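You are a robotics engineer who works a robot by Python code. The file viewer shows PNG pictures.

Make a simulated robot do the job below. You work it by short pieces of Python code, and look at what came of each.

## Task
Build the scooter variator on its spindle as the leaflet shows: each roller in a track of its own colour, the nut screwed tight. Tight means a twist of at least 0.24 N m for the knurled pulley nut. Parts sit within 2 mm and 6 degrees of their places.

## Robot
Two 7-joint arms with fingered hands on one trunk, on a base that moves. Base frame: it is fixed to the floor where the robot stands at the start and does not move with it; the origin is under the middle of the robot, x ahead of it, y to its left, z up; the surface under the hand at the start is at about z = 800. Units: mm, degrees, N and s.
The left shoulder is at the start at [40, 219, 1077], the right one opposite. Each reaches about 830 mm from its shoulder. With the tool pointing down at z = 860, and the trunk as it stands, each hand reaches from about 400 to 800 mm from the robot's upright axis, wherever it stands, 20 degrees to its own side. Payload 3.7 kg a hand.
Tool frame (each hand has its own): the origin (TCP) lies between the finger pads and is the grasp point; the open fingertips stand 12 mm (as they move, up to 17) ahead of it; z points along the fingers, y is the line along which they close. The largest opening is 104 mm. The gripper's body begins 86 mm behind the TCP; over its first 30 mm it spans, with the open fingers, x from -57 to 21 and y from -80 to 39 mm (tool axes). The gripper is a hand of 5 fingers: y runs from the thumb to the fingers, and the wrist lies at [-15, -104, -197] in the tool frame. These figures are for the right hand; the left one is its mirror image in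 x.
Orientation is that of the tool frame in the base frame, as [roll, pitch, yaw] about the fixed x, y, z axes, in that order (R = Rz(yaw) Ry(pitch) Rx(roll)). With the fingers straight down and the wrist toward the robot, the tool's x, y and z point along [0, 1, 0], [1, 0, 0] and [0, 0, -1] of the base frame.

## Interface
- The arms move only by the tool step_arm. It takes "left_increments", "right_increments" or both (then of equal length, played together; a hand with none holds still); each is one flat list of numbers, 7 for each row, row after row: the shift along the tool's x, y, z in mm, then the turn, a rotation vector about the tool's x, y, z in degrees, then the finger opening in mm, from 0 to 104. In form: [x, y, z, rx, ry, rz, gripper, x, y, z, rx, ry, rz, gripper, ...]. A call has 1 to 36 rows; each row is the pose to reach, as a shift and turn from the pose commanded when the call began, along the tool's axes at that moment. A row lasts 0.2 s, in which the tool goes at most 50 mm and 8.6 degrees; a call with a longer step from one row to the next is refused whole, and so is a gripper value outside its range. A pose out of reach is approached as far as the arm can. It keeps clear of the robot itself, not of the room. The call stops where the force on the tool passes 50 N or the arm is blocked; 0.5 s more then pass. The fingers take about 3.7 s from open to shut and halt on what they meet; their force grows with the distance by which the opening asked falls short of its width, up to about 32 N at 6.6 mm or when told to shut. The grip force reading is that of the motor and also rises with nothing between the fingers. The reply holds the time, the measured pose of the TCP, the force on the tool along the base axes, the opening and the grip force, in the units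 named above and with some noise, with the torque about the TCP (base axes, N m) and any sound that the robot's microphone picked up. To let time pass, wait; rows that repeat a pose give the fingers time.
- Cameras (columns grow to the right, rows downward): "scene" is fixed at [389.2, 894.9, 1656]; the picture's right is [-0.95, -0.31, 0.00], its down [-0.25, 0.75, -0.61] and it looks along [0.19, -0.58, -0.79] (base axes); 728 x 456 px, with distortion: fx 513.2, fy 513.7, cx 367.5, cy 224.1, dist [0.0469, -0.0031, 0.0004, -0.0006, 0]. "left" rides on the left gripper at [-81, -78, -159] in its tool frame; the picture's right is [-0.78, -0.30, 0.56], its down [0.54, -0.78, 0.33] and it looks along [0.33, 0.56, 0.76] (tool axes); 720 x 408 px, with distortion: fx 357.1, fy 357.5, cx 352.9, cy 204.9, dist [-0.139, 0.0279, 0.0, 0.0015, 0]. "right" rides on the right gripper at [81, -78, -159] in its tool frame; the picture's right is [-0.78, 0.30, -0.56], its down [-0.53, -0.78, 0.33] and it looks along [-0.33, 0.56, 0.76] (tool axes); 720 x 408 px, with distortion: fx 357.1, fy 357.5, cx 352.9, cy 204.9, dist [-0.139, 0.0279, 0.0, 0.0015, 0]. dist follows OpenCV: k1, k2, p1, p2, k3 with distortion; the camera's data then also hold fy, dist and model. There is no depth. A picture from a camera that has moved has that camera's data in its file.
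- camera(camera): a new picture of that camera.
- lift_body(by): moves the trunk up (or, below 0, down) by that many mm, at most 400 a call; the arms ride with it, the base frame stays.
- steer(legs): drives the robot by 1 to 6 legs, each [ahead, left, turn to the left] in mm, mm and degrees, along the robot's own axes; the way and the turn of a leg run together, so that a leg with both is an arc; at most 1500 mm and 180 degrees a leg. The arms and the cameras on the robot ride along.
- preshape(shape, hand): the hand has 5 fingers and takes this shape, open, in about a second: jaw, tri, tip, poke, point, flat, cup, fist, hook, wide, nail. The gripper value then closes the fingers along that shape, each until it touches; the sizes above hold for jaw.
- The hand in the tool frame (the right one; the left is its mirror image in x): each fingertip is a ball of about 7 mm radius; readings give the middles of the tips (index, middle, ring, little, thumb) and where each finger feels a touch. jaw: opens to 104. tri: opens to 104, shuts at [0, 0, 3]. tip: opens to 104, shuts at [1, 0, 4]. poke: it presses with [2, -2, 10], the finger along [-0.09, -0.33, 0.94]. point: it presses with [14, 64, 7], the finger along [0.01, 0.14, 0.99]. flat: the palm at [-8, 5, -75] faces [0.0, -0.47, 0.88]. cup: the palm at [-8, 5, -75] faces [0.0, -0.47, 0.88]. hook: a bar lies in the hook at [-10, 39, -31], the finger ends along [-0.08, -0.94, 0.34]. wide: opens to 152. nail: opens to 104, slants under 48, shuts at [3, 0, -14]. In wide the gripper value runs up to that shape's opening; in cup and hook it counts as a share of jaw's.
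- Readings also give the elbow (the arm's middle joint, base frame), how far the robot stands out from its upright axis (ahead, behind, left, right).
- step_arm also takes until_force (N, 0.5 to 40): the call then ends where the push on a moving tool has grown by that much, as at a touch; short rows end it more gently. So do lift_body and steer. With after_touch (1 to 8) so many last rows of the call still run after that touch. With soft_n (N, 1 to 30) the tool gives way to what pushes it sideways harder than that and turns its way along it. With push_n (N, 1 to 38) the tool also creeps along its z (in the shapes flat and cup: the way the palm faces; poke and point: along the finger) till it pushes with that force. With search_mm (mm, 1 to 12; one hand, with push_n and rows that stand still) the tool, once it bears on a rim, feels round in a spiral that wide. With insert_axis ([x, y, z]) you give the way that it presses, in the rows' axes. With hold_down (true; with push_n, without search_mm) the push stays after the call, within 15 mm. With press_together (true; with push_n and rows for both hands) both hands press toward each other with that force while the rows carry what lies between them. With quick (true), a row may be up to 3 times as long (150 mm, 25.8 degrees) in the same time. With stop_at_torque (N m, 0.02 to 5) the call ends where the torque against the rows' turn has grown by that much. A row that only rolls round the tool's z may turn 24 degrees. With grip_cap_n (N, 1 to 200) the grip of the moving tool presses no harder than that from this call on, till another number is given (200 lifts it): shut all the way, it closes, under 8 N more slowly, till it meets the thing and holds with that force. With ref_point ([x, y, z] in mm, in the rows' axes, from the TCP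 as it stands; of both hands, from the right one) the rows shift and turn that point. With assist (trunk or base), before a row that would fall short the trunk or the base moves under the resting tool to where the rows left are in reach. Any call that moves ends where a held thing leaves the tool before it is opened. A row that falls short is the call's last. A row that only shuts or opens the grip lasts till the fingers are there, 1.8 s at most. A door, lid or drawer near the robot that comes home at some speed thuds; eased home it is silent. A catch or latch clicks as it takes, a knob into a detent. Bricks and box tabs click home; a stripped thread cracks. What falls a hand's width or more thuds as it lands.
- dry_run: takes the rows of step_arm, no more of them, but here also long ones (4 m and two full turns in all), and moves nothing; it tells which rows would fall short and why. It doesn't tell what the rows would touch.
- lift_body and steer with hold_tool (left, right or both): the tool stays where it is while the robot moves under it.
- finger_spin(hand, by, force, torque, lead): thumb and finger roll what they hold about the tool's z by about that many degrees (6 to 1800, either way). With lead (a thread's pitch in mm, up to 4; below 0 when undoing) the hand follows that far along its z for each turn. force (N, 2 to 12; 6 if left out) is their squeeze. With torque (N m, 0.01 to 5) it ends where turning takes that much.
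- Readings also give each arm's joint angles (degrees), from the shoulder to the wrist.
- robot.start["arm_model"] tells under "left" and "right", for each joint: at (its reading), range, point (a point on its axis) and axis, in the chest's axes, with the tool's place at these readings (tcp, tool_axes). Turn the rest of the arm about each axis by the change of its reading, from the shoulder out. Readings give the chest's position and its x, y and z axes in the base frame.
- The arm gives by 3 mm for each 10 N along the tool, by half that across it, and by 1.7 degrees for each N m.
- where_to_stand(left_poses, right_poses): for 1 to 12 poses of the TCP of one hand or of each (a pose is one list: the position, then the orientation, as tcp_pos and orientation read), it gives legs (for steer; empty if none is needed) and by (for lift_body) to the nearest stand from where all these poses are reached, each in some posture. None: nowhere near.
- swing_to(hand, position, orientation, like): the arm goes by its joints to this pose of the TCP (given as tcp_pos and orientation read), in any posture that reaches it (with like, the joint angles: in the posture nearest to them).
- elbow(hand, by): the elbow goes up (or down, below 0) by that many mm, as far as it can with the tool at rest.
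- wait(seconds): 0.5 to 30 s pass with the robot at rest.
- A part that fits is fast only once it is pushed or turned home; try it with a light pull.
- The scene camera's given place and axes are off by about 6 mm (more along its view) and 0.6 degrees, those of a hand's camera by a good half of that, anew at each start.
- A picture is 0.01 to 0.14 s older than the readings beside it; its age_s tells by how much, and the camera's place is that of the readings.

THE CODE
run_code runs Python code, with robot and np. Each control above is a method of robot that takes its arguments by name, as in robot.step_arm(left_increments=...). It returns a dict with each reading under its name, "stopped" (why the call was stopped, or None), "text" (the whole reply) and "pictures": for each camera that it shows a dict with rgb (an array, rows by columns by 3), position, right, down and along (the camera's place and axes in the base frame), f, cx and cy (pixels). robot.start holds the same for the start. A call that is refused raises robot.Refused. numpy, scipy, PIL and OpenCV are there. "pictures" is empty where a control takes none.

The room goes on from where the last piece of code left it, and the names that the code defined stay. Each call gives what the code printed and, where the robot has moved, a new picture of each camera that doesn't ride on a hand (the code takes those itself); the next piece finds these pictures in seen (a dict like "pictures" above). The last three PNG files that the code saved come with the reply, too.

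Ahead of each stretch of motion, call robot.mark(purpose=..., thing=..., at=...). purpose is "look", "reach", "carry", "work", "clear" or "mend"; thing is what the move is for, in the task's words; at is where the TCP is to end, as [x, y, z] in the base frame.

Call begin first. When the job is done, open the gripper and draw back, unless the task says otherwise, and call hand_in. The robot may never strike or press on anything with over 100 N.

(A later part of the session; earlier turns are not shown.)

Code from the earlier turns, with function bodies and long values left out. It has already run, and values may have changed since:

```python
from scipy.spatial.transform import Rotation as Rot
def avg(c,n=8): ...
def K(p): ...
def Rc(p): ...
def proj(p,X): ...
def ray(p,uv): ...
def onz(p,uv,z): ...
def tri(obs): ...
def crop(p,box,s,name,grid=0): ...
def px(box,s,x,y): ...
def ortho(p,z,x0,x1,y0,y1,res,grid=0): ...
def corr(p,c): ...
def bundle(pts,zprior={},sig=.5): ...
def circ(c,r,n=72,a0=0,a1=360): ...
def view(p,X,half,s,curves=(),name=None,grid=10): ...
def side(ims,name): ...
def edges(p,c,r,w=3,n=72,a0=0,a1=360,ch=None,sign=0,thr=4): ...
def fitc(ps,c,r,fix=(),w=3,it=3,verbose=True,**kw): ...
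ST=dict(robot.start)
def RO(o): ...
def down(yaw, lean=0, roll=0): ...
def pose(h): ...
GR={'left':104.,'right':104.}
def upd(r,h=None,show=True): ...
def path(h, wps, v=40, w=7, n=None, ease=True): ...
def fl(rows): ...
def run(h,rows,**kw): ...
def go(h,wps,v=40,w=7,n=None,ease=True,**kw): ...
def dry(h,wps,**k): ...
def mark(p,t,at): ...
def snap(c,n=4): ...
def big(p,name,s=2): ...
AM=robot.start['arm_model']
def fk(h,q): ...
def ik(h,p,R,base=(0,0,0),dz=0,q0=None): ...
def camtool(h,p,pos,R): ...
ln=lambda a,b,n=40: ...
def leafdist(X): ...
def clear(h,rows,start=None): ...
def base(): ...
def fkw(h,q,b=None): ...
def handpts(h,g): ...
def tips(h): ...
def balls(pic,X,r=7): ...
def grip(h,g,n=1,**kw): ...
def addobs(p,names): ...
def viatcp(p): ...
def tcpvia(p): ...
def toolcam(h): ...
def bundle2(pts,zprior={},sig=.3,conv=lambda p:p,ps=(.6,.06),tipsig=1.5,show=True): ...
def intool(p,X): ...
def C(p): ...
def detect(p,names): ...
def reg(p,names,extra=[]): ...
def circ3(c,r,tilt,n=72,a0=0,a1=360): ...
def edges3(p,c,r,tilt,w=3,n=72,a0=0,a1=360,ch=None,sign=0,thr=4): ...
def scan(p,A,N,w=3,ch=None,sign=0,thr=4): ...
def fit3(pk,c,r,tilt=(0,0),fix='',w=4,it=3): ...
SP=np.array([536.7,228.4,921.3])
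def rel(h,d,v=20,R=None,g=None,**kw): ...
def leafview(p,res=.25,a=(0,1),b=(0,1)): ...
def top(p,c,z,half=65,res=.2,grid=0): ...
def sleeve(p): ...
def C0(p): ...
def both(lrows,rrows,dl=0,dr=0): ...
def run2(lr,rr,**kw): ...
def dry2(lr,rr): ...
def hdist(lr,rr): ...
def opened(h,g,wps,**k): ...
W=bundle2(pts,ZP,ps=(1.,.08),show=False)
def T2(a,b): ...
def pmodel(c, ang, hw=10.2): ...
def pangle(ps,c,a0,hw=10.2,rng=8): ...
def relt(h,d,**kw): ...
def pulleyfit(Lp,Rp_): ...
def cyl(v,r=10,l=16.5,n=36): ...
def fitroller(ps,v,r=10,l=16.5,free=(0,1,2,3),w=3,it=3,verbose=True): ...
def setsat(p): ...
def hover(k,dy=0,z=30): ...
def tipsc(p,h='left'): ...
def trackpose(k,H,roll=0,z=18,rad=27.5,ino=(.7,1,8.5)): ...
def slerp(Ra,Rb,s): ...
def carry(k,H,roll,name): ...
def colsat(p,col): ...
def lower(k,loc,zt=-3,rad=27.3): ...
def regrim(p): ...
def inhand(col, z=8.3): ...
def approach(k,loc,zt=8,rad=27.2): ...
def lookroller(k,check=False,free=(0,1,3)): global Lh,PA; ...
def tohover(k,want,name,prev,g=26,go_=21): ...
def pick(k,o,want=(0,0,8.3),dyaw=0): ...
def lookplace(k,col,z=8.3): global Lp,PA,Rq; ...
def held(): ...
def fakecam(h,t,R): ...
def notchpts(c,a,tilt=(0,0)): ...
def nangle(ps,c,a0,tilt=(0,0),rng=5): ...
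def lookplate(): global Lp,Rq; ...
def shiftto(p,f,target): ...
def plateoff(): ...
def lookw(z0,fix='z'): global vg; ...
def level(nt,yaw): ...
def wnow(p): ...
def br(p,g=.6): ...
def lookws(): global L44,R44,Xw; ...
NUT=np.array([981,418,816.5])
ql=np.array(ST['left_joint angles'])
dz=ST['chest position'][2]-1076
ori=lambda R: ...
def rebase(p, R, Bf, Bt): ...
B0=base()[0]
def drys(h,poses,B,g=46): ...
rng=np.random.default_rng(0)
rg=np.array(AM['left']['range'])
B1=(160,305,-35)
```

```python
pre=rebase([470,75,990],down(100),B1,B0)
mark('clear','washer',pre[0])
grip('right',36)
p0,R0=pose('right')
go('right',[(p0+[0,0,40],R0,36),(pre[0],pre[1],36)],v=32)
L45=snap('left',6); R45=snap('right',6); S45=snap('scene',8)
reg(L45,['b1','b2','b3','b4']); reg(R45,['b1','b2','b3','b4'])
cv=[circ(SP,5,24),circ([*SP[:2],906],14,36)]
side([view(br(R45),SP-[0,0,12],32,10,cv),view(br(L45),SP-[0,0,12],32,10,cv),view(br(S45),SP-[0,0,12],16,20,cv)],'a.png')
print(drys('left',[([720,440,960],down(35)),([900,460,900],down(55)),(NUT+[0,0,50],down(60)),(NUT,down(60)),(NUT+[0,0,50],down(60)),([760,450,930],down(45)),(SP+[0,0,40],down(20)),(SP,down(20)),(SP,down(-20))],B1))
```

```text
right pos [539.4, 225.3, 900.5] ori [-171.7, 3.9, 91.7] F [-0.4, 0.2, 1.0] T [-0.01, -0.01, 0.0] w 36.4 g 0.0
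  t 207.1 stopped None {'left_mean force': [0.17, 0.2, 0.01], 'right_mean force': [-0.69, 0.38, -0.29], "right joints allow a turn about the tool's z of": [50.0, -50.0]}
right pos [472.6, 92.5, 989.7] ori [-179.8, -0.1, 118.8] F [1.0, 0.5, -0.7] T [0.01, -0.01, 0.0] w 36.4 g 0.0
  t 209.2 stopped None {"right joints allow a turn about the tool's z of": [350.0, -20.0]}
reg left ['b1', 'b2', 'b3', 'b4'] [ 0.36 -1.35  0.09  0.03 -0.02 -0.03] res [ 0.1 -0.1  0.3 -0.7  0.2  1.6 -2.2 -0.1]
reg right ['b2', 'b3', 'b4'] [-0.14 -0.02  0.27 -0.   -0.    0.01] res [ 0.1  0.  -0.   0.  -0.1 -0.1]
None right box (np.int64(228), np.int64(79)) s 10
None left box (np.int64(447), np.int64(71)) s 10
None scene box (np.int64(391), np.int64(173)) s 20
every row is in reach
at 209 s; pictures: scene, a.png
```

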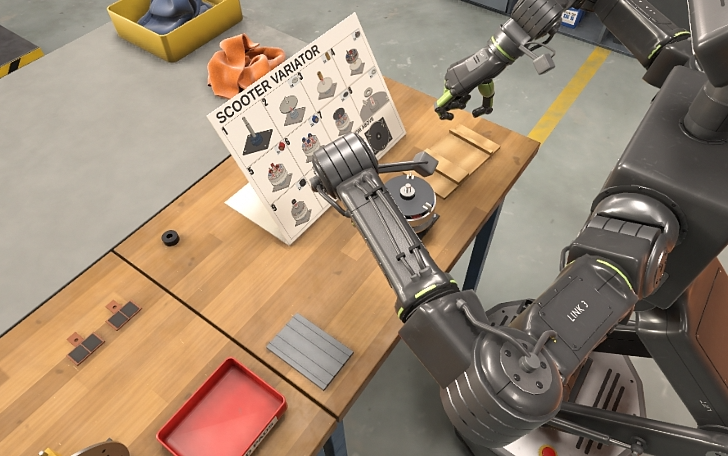

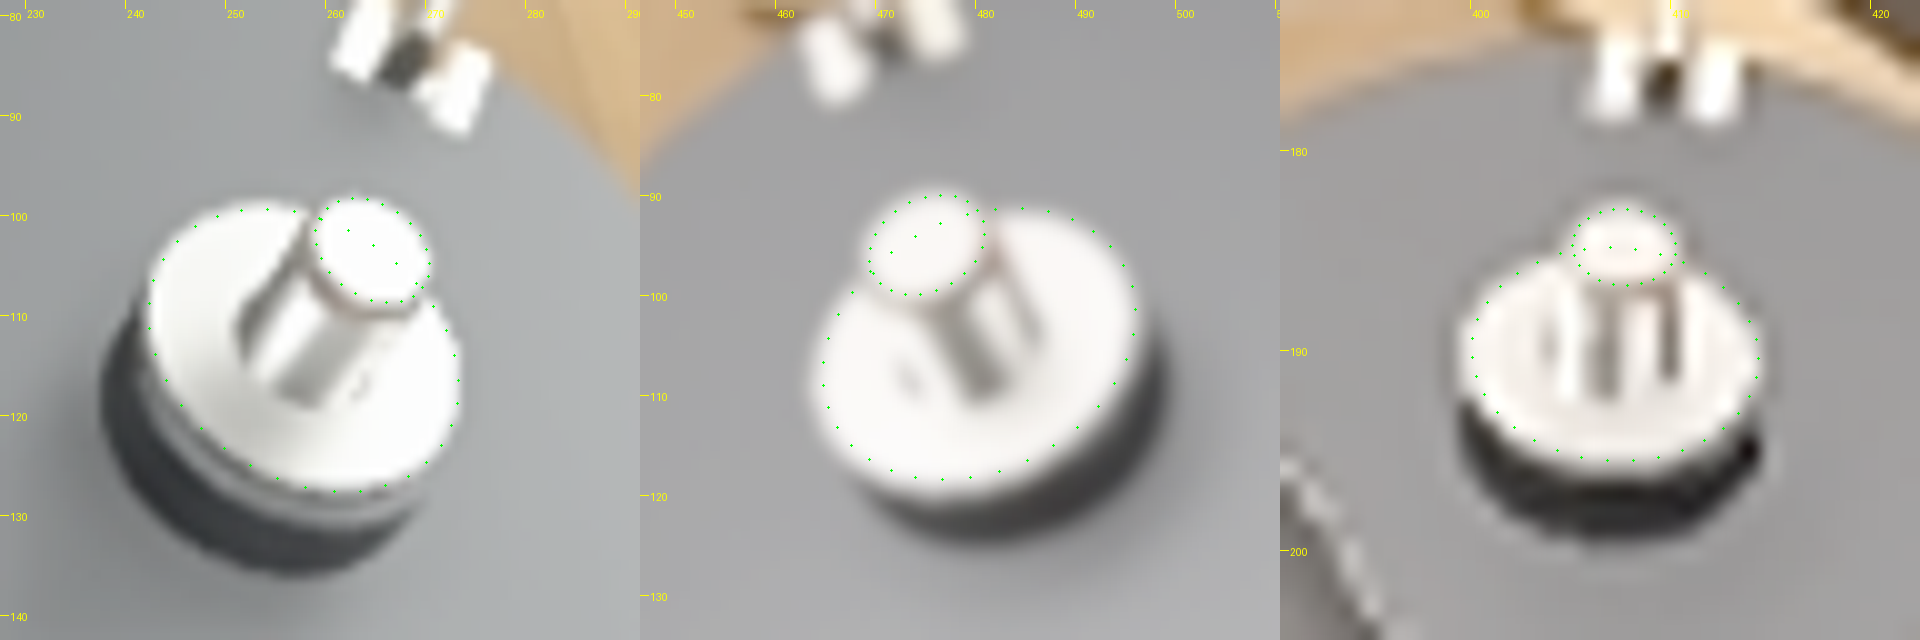

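```python
mark('reach','nut',NUT)
r=upd(robot.steer(legs=[[9,111,-18.6]])); print(base())
B2=base()[0]
Rn=down(58)
wps=[([790,425,965],slerp(pose('left')[1],Rn,.5),50),([920,440,900],Rn,50),(NUT+[0,0,42],Rn,50)]
rows=path('left',wps,v=36); print(len(rows),clear('left',rows),robot.dry_run(left_increments=fl(rows))['text'])
rows2=path('left',wps+[(NUT-[0,0,2],Rn,50)],v=36); print(len(rows2),clear('left',rows2),robot.dry_run(left_increments=fl(rows2))['text'])
S46=snap('scene',8); R46=snap('right',4); big(R46,'b.png')
view(S46,NUT,25,14,[circ(NUT,15),circ(NUT-[0,0,16],15)],'a.png')
```

```text
left pos [676.3, 322.2, 1020.6] ori [-179.9, 0.2, 6.1] F [-0.1, -0.5, -0.4] T [0.01, 0.02, 0.01] w 44.9 g 0.1
right pos [472.9, 75.8, 989.0] ori [-179.7, -0.1, 100.2] F [0.4, 0.5, 0.3] T [-0.01, 0.0, 0.03] w 36.4 g 0.0
  t 211.1 stopped None {}
((160.6, 301.9, -34.8), 1.099999999999909)
13 [102.  89.  73.  68.  65.  52.  54.  75.  90.  98.  76.  57.  49.] left hand would fall short: row 13 (row 13: joint 1, 5 at its end (1 is at the shoulder); short by 5.0 mm and 0.0 degrees; another posture of the arm reaches the last pose; with assist the robot looks for a place from which the rows are in reach)
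left fingertips at the last pose, as now bent (base frame): [[1006.0, 401.0, 856.0], [982.0, 427.0, 907.0], [988.0, 442.0, 915.0], [993.0, 452.0, 922.0], [954.0, 434.0, 857.0]]
14 [102.  88.  72.  69.  64.  51.  57.  78.  94.  93.  64.  49.  46.  45.] left hand would fall short: row 12, 13, 14 (row 12: joint 1, 5 at its end (1 is at the shoulder); short by 6.0 mm and 0.0 degrees; another posture of the arm reaches the last pose; with assist the robot looks for a place from which the rows are in reach)
left fingertips at the last pose, as now bent (base frame): [[1006.0, 401.0, 812.0], [982.0, 427.0, 863.0], [988.0, 442.0, 871.0], [993.0, 452.0, 878.0], [955.0, 434.0, 813.0]]
a.png scene box (np.int64(144), np.int64(209)) s 14
at 211 s; pictures: scene, b.png, a.png
```

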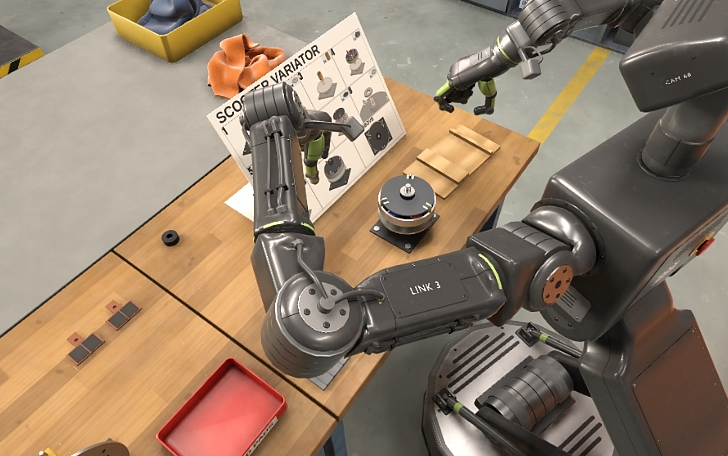

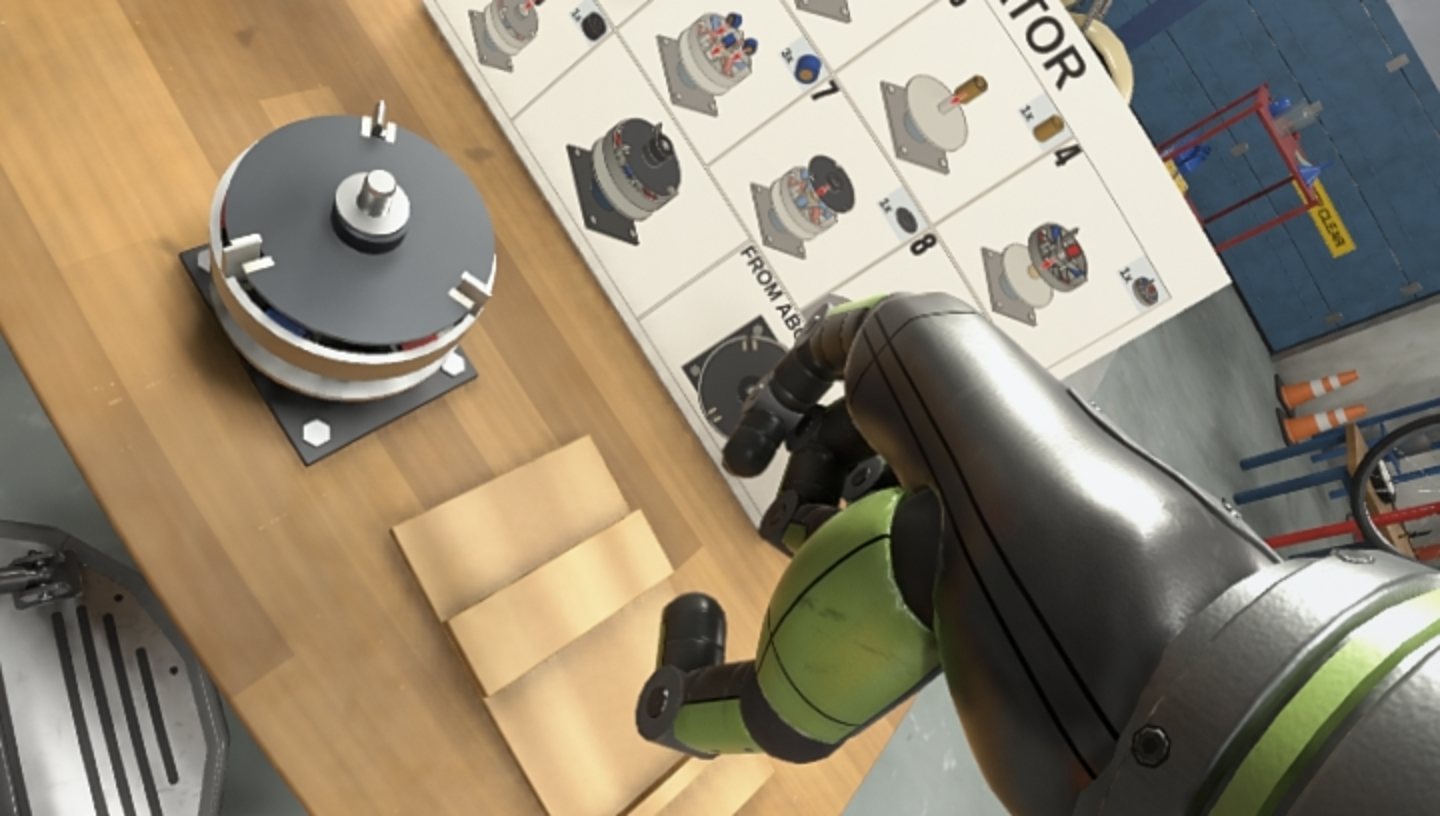

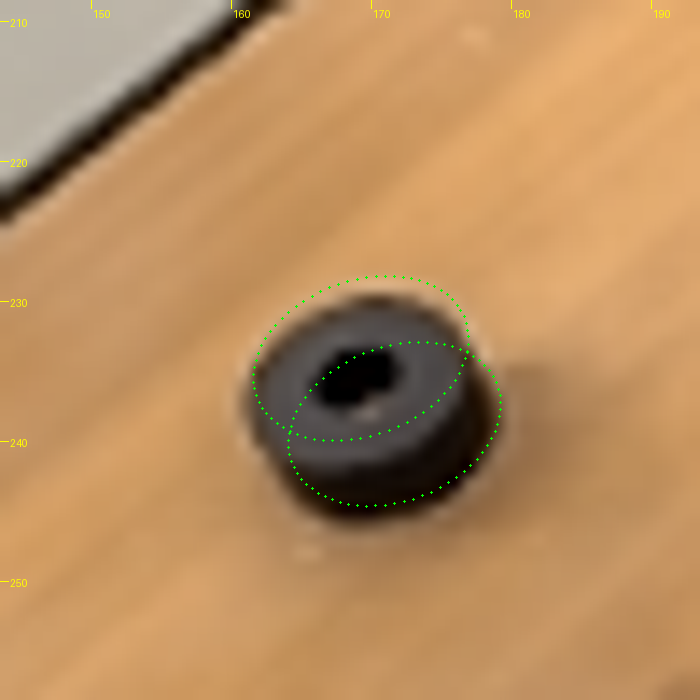

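```python
NUT=np.array([981.5,420.5,814.5])
pl,Rl=pose('left')
def tryp(wps,tag):
    rows=path('left',wps,v=36); t=robot.dry_run(left_increments=fl(rows))['text'].split('\n')[0]
    print(tag,len(rows),clear('left',rows).min(),t[:150]); return t.startswith('every')
for yn in (58,64,70):
    Rn=down(yn)
    tryp([([790,425,965],slerp(Rl,Rn,.5),50),([920,445,900],Rn,50),(NUT+[0,0,42],Rn,50),(NUT-[0,0,2],Rn,50)],('A',yn))
    tryp([([730,440,960],down(40),50),([900,465,900],Rn,50),(NUT+[0,0,42],Rn,50),(NUT-[0,0,2],Rn,50)],('B',yn))
    tryp([([730,440,920],down(55),50),([900,465,875],Rn,50),(NUT+[0,0,35],Rn,50),(NUT-[0,0,2],Rn,50)],('C',yn))
```

```text
('A', 58) 14 48.0 left hand would fall short: row 12, 13, 14 (row 12: joint 1, 5 at its end (1 is at the shoulder); short by 7.0 mm and 0.0 degrees; another posture of 
('B', 58) 16 48.0 every row is in reach
('C', 58) 18 48.0 every row is in reach
('A', 64) 14 37.0 left hand would fall short: row 13, 14 (row 13: joint 1, 5 at its end (1 is at the shoulder); short by 19.0 mm and 0.0 degrees; another posture of the
('B', 64) 16 37.0 every row is in reach
('C', 64) 18 37.0 every row is in reach
('A', 70) 15 28.0 left hand would fall short: row 14, 15 (row 14: joint 1, 5 at its end (1 is at the shoulder); short by 7.0 mm and 0.0 degrees; another posture of the 
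('B', 70) 16 28.0 every row is in reach
('C', 70) 18 28.0 every row is in reach
at 211 s; pictures: scene
```

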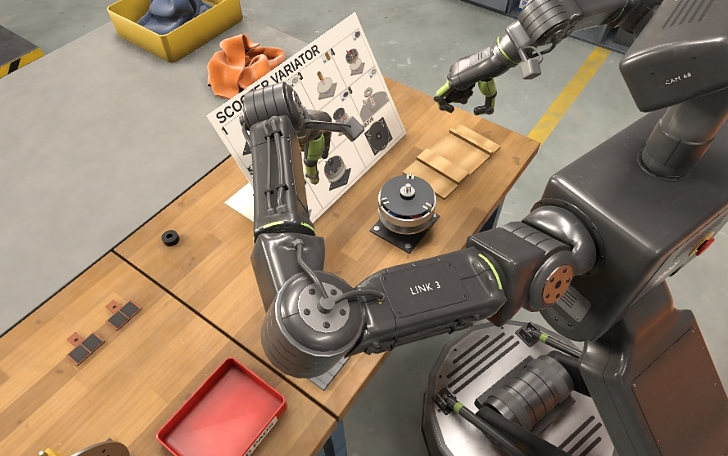

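```python
Rn=down(58)
wps=[([730,440,960],down(40),50),([900,465,900],Rn,50),(NUT+[0,0,30],Rn,50)]
if tryp(wps,'go'):
    mark('reach','nut',NUT)
    go('left',wps,v=36); print(ST['left_joint angles'],ST['left_fingertips'])
    L47=snap('left',8); S47=snap('scene',8); big(L47,'b.png')
    cv=[circ(NUT,15),circ(NUT-[0,0,14],15)]
    side([view(br(L47),NUT,45,10,cv),view(br(S47),NUT,30,15,cv)],'a.png')
```

```text
go 15 50.0 every row is in reach
left pos [979.7, 420.3, 845.9] ori [-179.9, 0.0, 57.7] F [0.5, 0.4, -0.3] T [0.02, -0.01, -0.01] w 49.4 g 0.1
  t 215.0 stopped None {"left joints allow a turn about the tool's z of": [10.0, -90.0]}
[62.4, 47.4, -20.8, 41.6, 54.1, -69.1, -22.1] [[0.2, 31.5, 4.3], [9.3, -4.5, -47.0], [24.8, -7.3, -55.3], [36.0, -8.1, -62.8], [0.4, -32.8, 3.2]]
None left box (np.int64(333), np.int64(229)) s 10
None scene box (np.int64(139), np.int64(206)) s 15
at 215 s; pictures: scene, b.png, a.png
```

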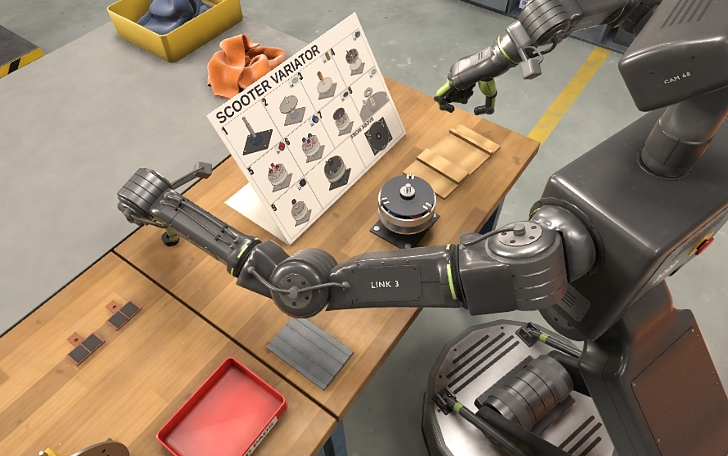

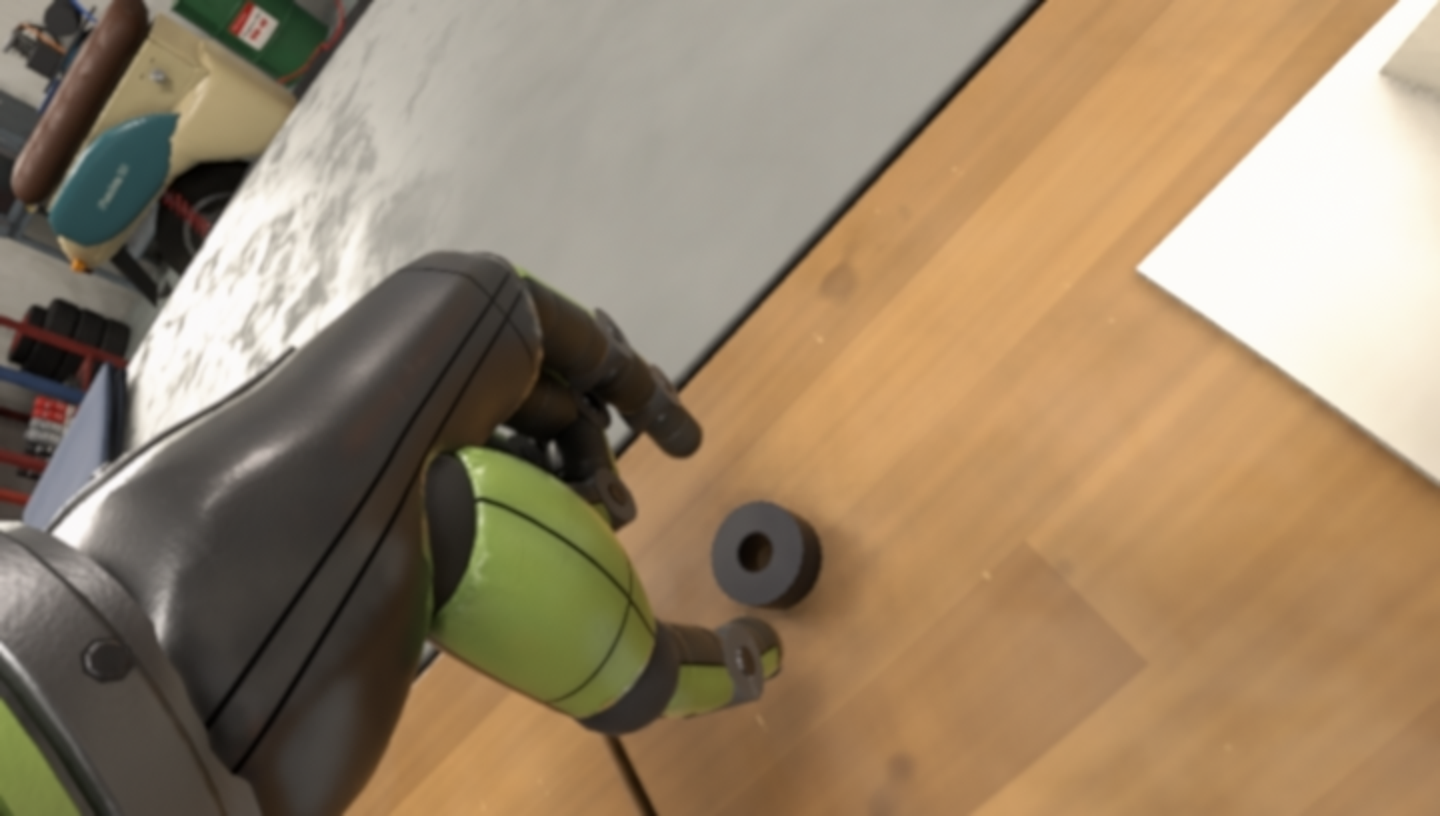

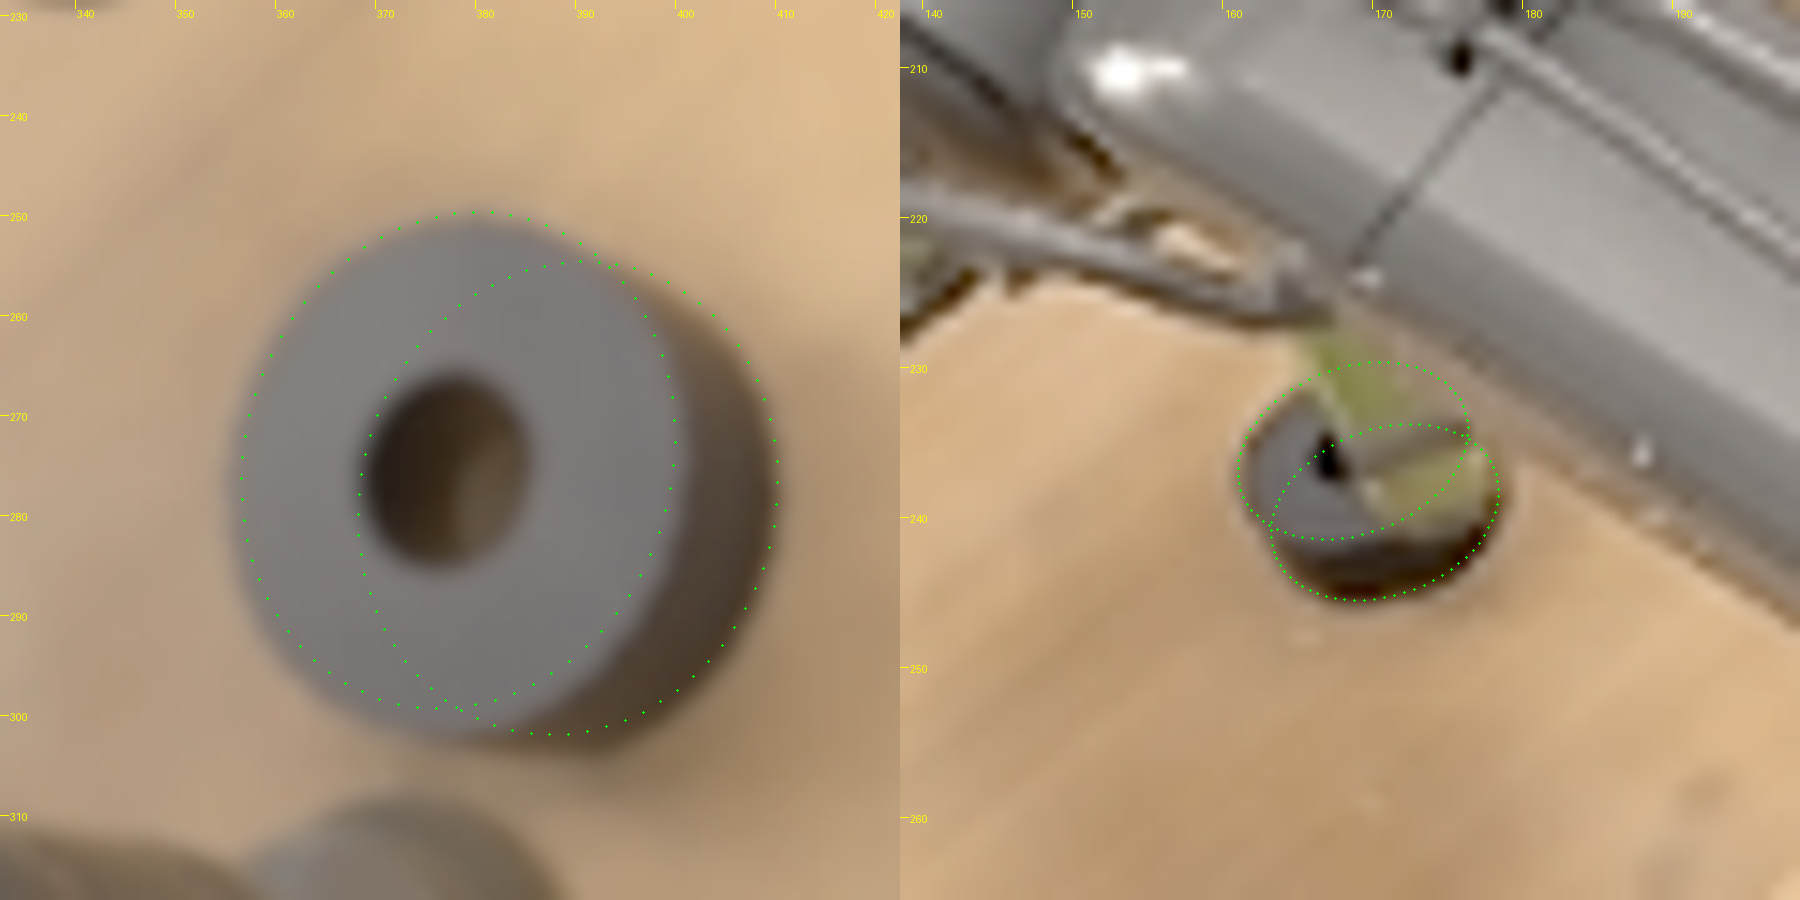

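```python
vn=fit3([(L47,dict(ch=[1,0,-1],sign=1))],NUT-[0,0,1],16,(0,0),fix='z')
vi=fit3([(L47,dict(sign=1))],vn[:3],6,(0,0),fix='zab',w=2)
vb_=fit3([(L47,dict(sign=1,a0=125,a1=260))],[*vn[:2],800.5],vn[3],(0,0),fix='xyrab',w=2)
print(intool(L47,vn[:3]),intool(L47,vi[:3]),tcpvia(L47)[0])
a=(intool(L47,vn[:3])+intool(L47,vi[:3]))/2
d=a-[0,-1,0.5]
if np.abs(d[:2]).max()<6:
    relt('left',d,n=5,g=44,until_force=3)
    L48=snap('left',6)
    vn=fit3([(L48,dict(ch=[1,0,-1],sign=1))],vn[:3],16,(0,0),fix='zab')
    print(intool(L48,vn[:3]),ST['left_fingertips'])
    view(br(L48),NUT,70,6,[circ(vn[:3],16)],'a.png')
```

```text
fit3 [ 9.8151e+02  4.2151e+02  8.1350e+02  1.5850e+01 -1.1000e-01 -2.4200e+00] [60] 0.07
fit3 [981.89 421.59 813.5    5.99   0.     0.  ] [72] 0.0
fit3 [981.51 421.51 800.79  15.85   0.     0.  ] [72] 0.07
[ 2.88777173  0.08739976 32.97035963] [ 3.15272805  0.36130076 32.96928056] [979.98839358 419.16481354 846.47791292]
left pos [985.4, 420.5, 813.0] ori [-180.0, 0.0, 57.7] F [0.0, -0.4, -0.8] T [0.0, -0.01, 0.0] w 43.5 g 0.1
  t 216.9 stopped None {"left joints allow a turn about the tool's z of": [10.0, -80.0]}
fit3 [982.32 421.21 813.5   15.71   0.     0.  ] [58] 0.1
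[-0.65891396 -2.9325956  -1.81882125] [[-0.1, 29.5, 3.9], [9.3, -4.5, -47.0], [24.8, -7.3, -55.3], [36.0, -8.1, -62.8], [0.3, -30.1, 3.1]]
a.png left box (np.int64(282), np.int64(196)) s 6
at 217 s; pictures: scene, a.png
```

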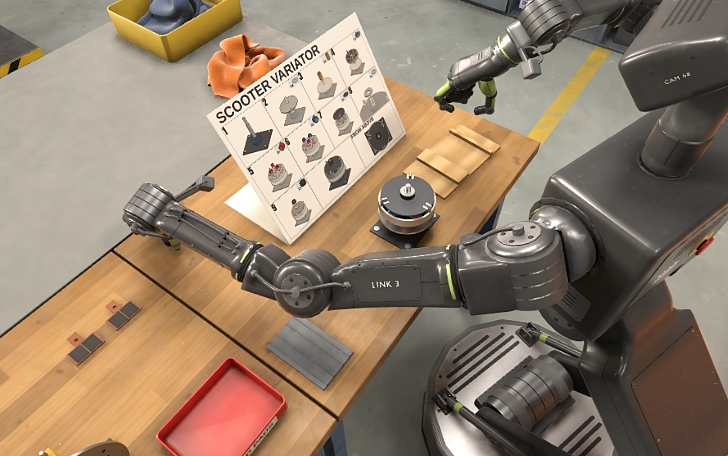

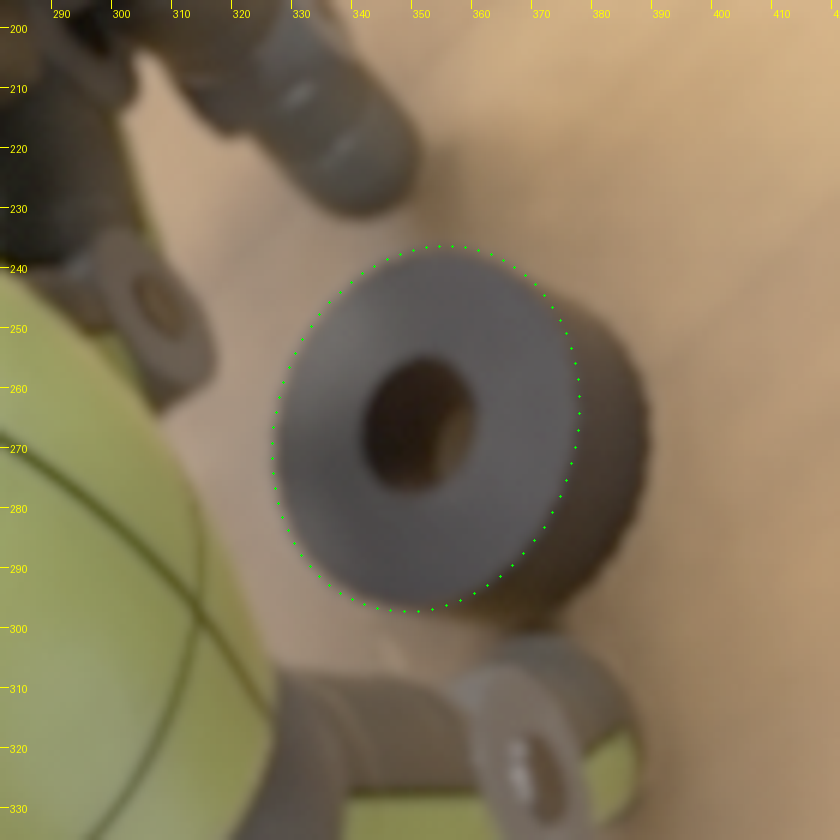

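```python
grip('left',0,n=2,grip_cap_n=10)
def lookn(X0=None,fixt=False):
    p=snap('left',6); t,R=tcpvia(p); X0=t+R.apply(NT); n0=R.apply(NN); tl=np.degrees([-n0[1],n0[0]])
    v=fit3([(p,dict(sign=0))],X0,6,tl,fix='zab' if fixt else 'z',w=4)
    o=C(p)['position']; X=o+(v[:3]-o)*6/v[3]; n=Rot.from_rotvec([*v[4:],0],degrees=True).apply([0,0,1])
    print('nut',X.round(1),'in tool',intool(p,X).round(1),'normal in tool',R.inv().apply(n).round(3),ST['left_fingertips'][0],ST['left_fingertips'][4]); return p,X,v
NT=np.array([0,-2,-.4]); NN=np.array([0,0,-1.])
L49,Xn,v=lookn()
view(br(L49),NUT,70,6,[circ3(v[:3],15.85,v[4:]),circ3(v[:3],v[3],v[4:])],'a.png')
p0,R0=pose('left')
for ys in (15,25,35):
    Rs=down(ys)
    tryp([(p0+[0,0,25],R0,0),([900,455,890],R0,0),([730,420,945],down(45),0),(SP+[20,25,45],Rs,0),(SP+[0,0,26],Rs,0),(SP+[0,0,-3],Rs,0),(None,down(ys-45),0)],ys)
```

```text
left pos [985.1, 420.3, 812.8] ori [-180.0, 0.0, 57.7] F [0.4, 0.0, 0.1] T [-0.03, -0.02, -0.01] w 24.8 g 9.7
  t 218.6 stopped None {'left_mean force': [0.17, -0.03, -0.12], 'left_touch': [[-0.2, 14.2, 4.0], None, None, None, [-0.9, -16.9, 2.7]], 'right_mean force': [0.11, -0.04, -0.01], "left joints allow a turn about the tool's z of": [10.0, -80.0]}
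fit3 [9.8400e+02 4.2133e+02 8.1190e+02 6.0500e+00 7.3000e-01 1.6000e-01] [72] 0.06
nut [983.1 421.1 813.1] in tool [ 0.  -2.1 -1.6] normal in tool [-0.012  0.01  -1.   ] [0.2, 17.6, 4.2] [0.4, -23.1, 3.5]
a.png left box (np.int64(281), np.int64(196)) s 6
15 26 49.0 every row is in reach
25 26 49.0 every row is in reach
35 26 49.0 left hand would fall short: row 19 (row 19: joint 4 at its end (1 is at the shoulder); short by 21.0 mm and 3.0 degrees; another posture of the arm re
at 219 s; pictures: scene, a.png
```

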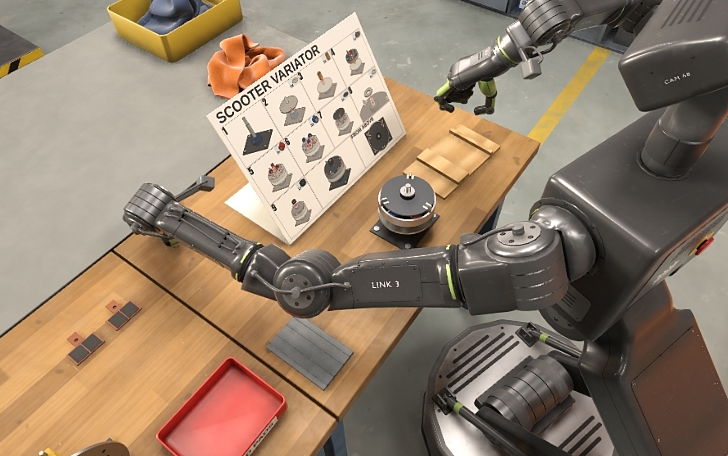

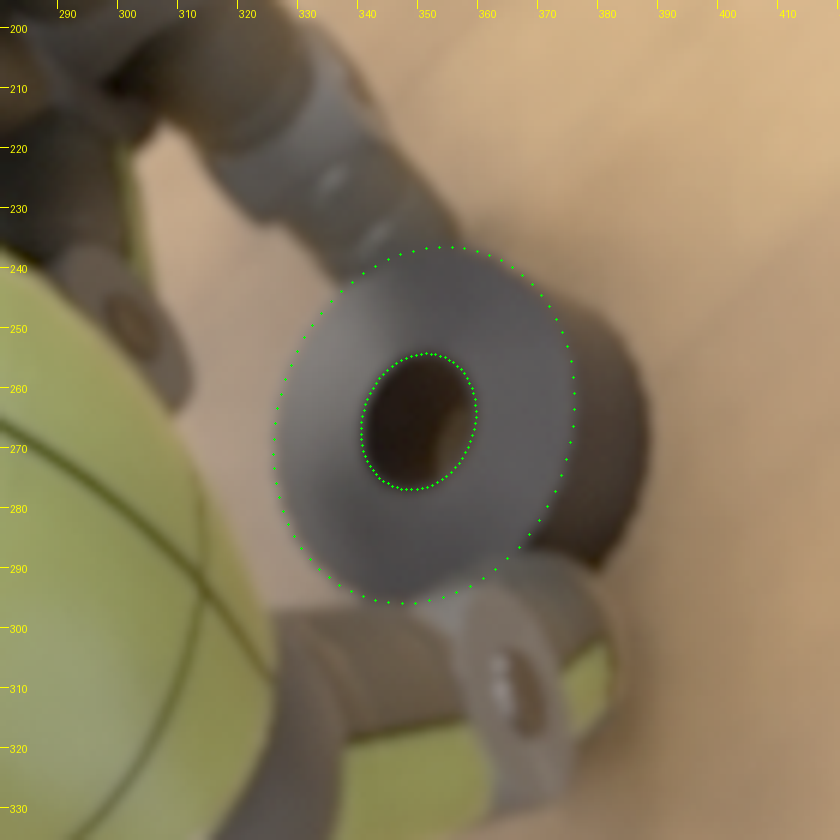

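```python
NT=np.array([0.3,-1.8,-1.0]); Rs=down(20); tg=SP-Rs.apply(NT)+[0,0,13+13]
wps=[(p0+[0,0,25],R0,0),([900,455,885],R0,0),([730,420,940],down(45),0),(tg+[25,28,16],Rs,0),(tg,Rs,0)]
rows=path('left',wps,v=30); t=robot.dry_run(left_increments=fl(rows))['text']; print(len(rows),clear('left',rows).min(),t[:100])
if t.startswith('every'):
    mark('carry','nut',tg-[0,0,15])
    run('left',rows); print(ST['left_joint angles'])
    L50,Xn,v=lookn(); R50=snap('right',6); reg(R50,['b2','b3','b4']); S50=snap('scene',8)
    cv=[circ(SP,5,24),circ([*SP[:2],906],14,36),circ3(Xn,15.85,v[4:],48),circ3(Xn,6,v[4:],24)]
    side([view(br(L50),SP+[0,0,8],54,6,cv),view(br(R50),SP+[0,0,8],40,8,cv),view(br(S50),SP+[0,0,8],20,16,cv)],'a.png')
```

```text
22 49.0 every row is in reach
left fingertips at the last pose, as now bent (base frame): [[543.0, 209.0, 94
left pos [536.6, 225.4, 946.2] ori [179.7, -0.1, 20.3] F [0.0, 0.2, -0.7] T [0.02, -0.01, 0.03] w 24.9 g 10.2
  t 223.7 stopped None {'left_touch': [[1.3, 13.5, 4.2], None, None, None, [-0.8, -17.5, 2.3]], "left joints allow a turn about the tool's z of": [220.0, -20.0]}
[55.3, 50.5, -31.6, 140.5, 72.7, -97.0, 36.7]
fit3 [536.48 225.3  948.19   6.11   1.7   -3.86] [63] 0.06
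nut [534.7 226.1 950.9] in tool [-0.9 -2.9 -3.7] normal in tool [-0.073  0.009 -0.997] [0.1, 18.7, 3.7] [0.1, -21.6, 3.3]
reg right ['b2', 'b3', 'b4'] [-1.06 -0.05  0.35 -0.03 -0.01  0.03] res [ 0.3  0.1 -0.4 -0.2  0.   0.1]
None left box (np.int64(314), np.int64(223)) s 6
None right box (np.int64(152), np.int64(43)) s 8
None scene box (np.int64(388), np.int64(162)) s 16
at 224 s; pictures: scene, a.png
```

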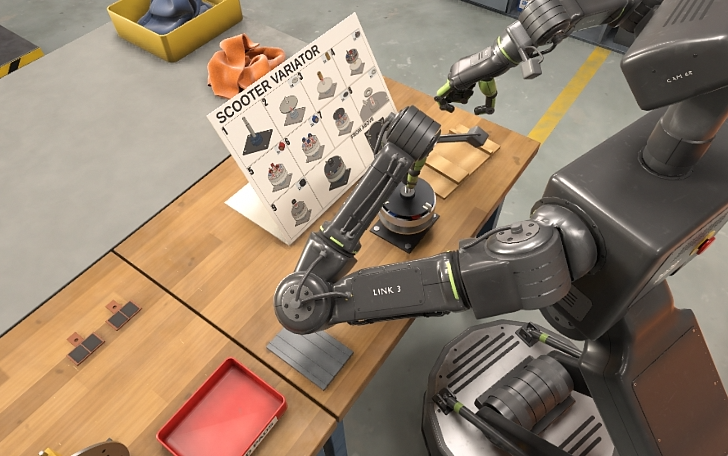

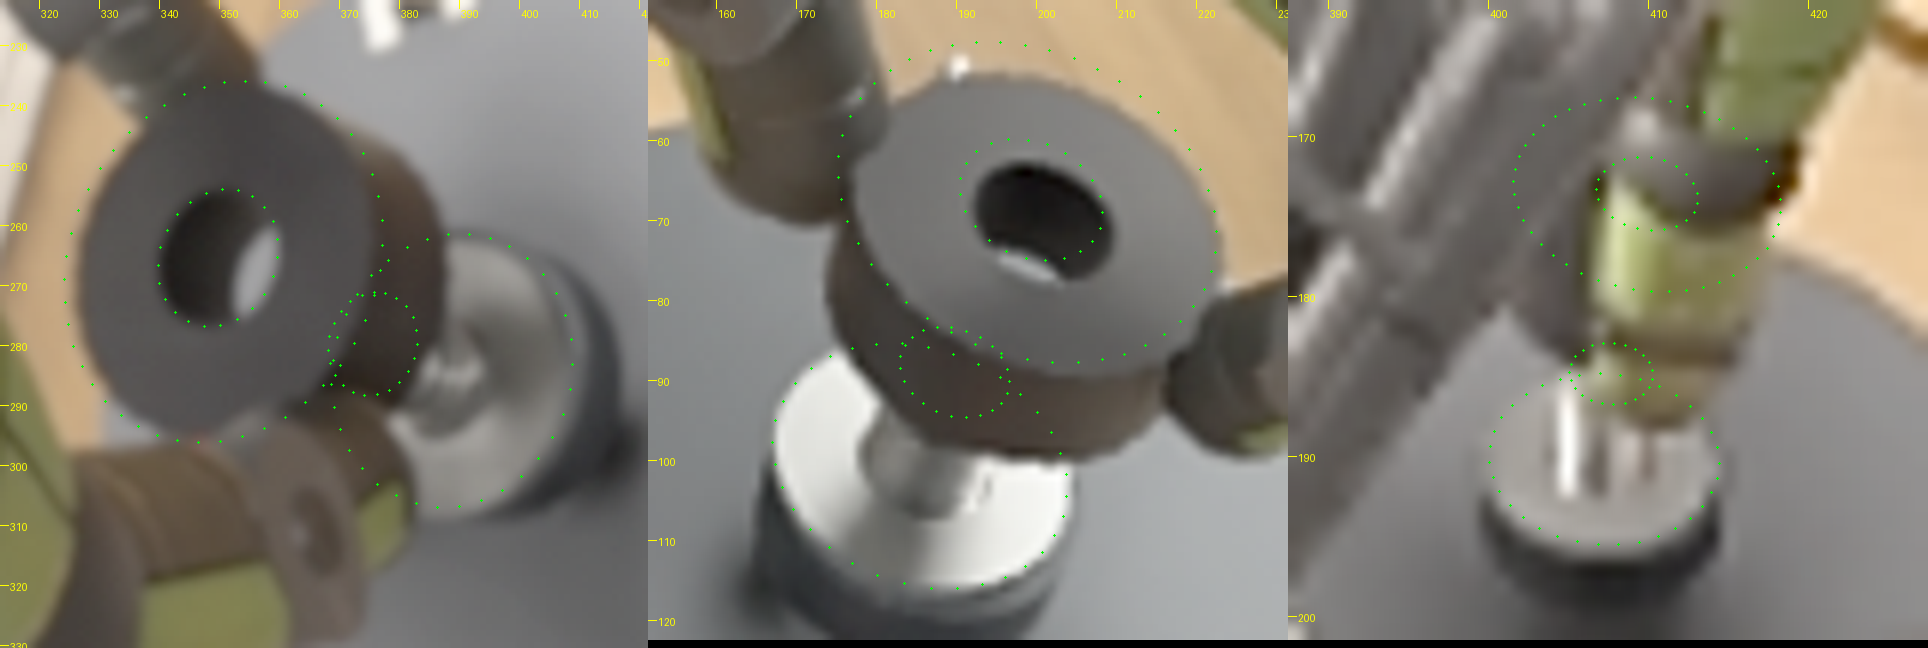

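```python
ww=fit3([(R50,dict(sign=-1,a0=120,a1=300))],[*SP[:2],906],14,(0,0),fix='zab',w=2)
wl=fit3([(L50,dict(sign=-1,a0=150,a1=290,thr=2))],[*SP[:2],906],14,(0,0),fix='zrab',w=2)
R46['d']=0; reg(R46,['b2','b3','b4']); fit3([(R46,dict(sign=-1))],SP,5,(0,0),fix='zab',w=2); fit3([(R46,dict(sign=-1,a0=120,a1=300))],[*SP[:2],906],14,(0,0),fix='zab',w=2)
X0=np.array([536.3,225.2,948.])
a=fit3([(R50,dict(sign=1))],X0,6,(0,0),fix='z')
b=fit3([(R50,dict(sign=0))],a[:3],15.85,(0,0),fix='z',w=2)
c=fit3([(R50,dict(sign=1)),(L50,dict(sign=1,a0=-70,a1=110))],X0,6,(0,0))
d=fit3([(L50,dict(sign=0,thr=2))],c[:3],15.85,(0,0),fix='z',w=2)
print(intool(L50,c[:3]))
```

```text
fit3 [536.65 228.22 906.    13.96   0.     0.  ] [72] 0.09
fit3 [535.71 229.78 906.    14.     0.     0.  ] [60] 0.47
reg right ['b2', 'b3', 'b4'] [-0.66  0.47  0.15 -0.05 -0.01  0.03] res [ 0.3 -0.  -0.4 -0.1  0.   0.2]
fit3 [536.56 228.16 921.3    5.     0.     0.  ] [72] 0.08
fit3 [536.8  228.49 906.    14.03   0.     0.  ] [72] 0.07
fit3 [5.3630e+02 2.2519e+02 9.4800e+02 6.1000e+00 6.4000e-01 2.6200e+00] [72] 0.08
fit3 [ 5.3608e+02  2.2510e+02  9.4800e+02  1.5710e+01  7.4000e-01 -4.1000e-01] [72] 0.09
fit3 [ 5.3669e+02  2.2522e+02  9.4789e+02  6.0800e+00 -7.5000e-01 -1.7000e+00] [72, 71] 0.16
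fit3 [ 5.3674e+02  2.2512e+02  9.4789e+02  1.5720e+01  9.9000e-01 -6.5000e-01] [64] 0.09
[ 0.67210468 -1.40081045 -0.68823996]
at 224 s; pictures: none, as the robot has not moved
```

```python
NT=np.array([0.6,-1.5,-0.7])
rel('left',[0,3.0,-10.5],n=4)
def looknut(show=True):
    global L51,R51,Xn
    L51=snap('left',6); R51=snap('right',6); reg(R51,['b2','b3','b4'])
    t,R=tcpvia(L51); X0=t+R.apply(NT); print('by left',X0.round(2))
    b=fit3([(R51,dict(sign=1))],X0,6,(0,0),fix='zab')
    b=fit3([(R51,dict(sign=0,thr=2))],b[:3],15.75,(0,0),fix='z',w=2)
    c=fit3([(R51,dict(sign=1)),(L51,dict(sign=1,a0=-70,a1=110,thr=2))],X0,6,(0,0),fix='ab'); Xn=c[:3]
    cv=[circ([*SP[:2],906],14,36),circ([*SP[:2],Xn[2]],15.75,48),circ([*SP[:2],Xn[2]],6,24)]
    if show: side([view(br(L51),Xn-[0,0,8],50,9,cv),view(br(R51),Xn-[0,0,8],37,12,cv)],'a.png')
looknut()
```

```text
left pos [536.1, 228.9, 936.0] ori [179.7, -0.1, 20.2] F [-0.5, 0.6, -0.3] T [-0.01, -0.01, -0.01] w 24.9 g 9.8
  t 224.8 stopped None {'left_touch': [[1.0, 14.1, 3.7], None, None, None, [-1.8, -17.3, 2.4]], "left joints allow a turn about the tool's z of": [220.0, -10.0]}
reg right ['b2', 'b3', 'b4'] [-1.07 -0.03  0.42 -0.02 -0.01  0.02] res [ 0.3  0.2 -0.5 -0.2  0.   0.1]
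by left [537.24 228.81 935.8 ]
fit3 [536.95 229.16 935.8    6.08   0.     0.  ] [69] 0.08
fit3 [ 5.3681e+02  2.2913e+02  9.3580e+02  1.5710e+01  6.3000e-01 -6.9000e-01] [71] 0.09
fit3 [536.8  228.91 936.59   6.09   0.     0.  ] [72, 72] 0.21
None left box (np.int64(308), np.int64(218)) s 9
None right box (np.int64(154), np.int64(46)) s 12
at 225 s; pictures: scene, a.png
```

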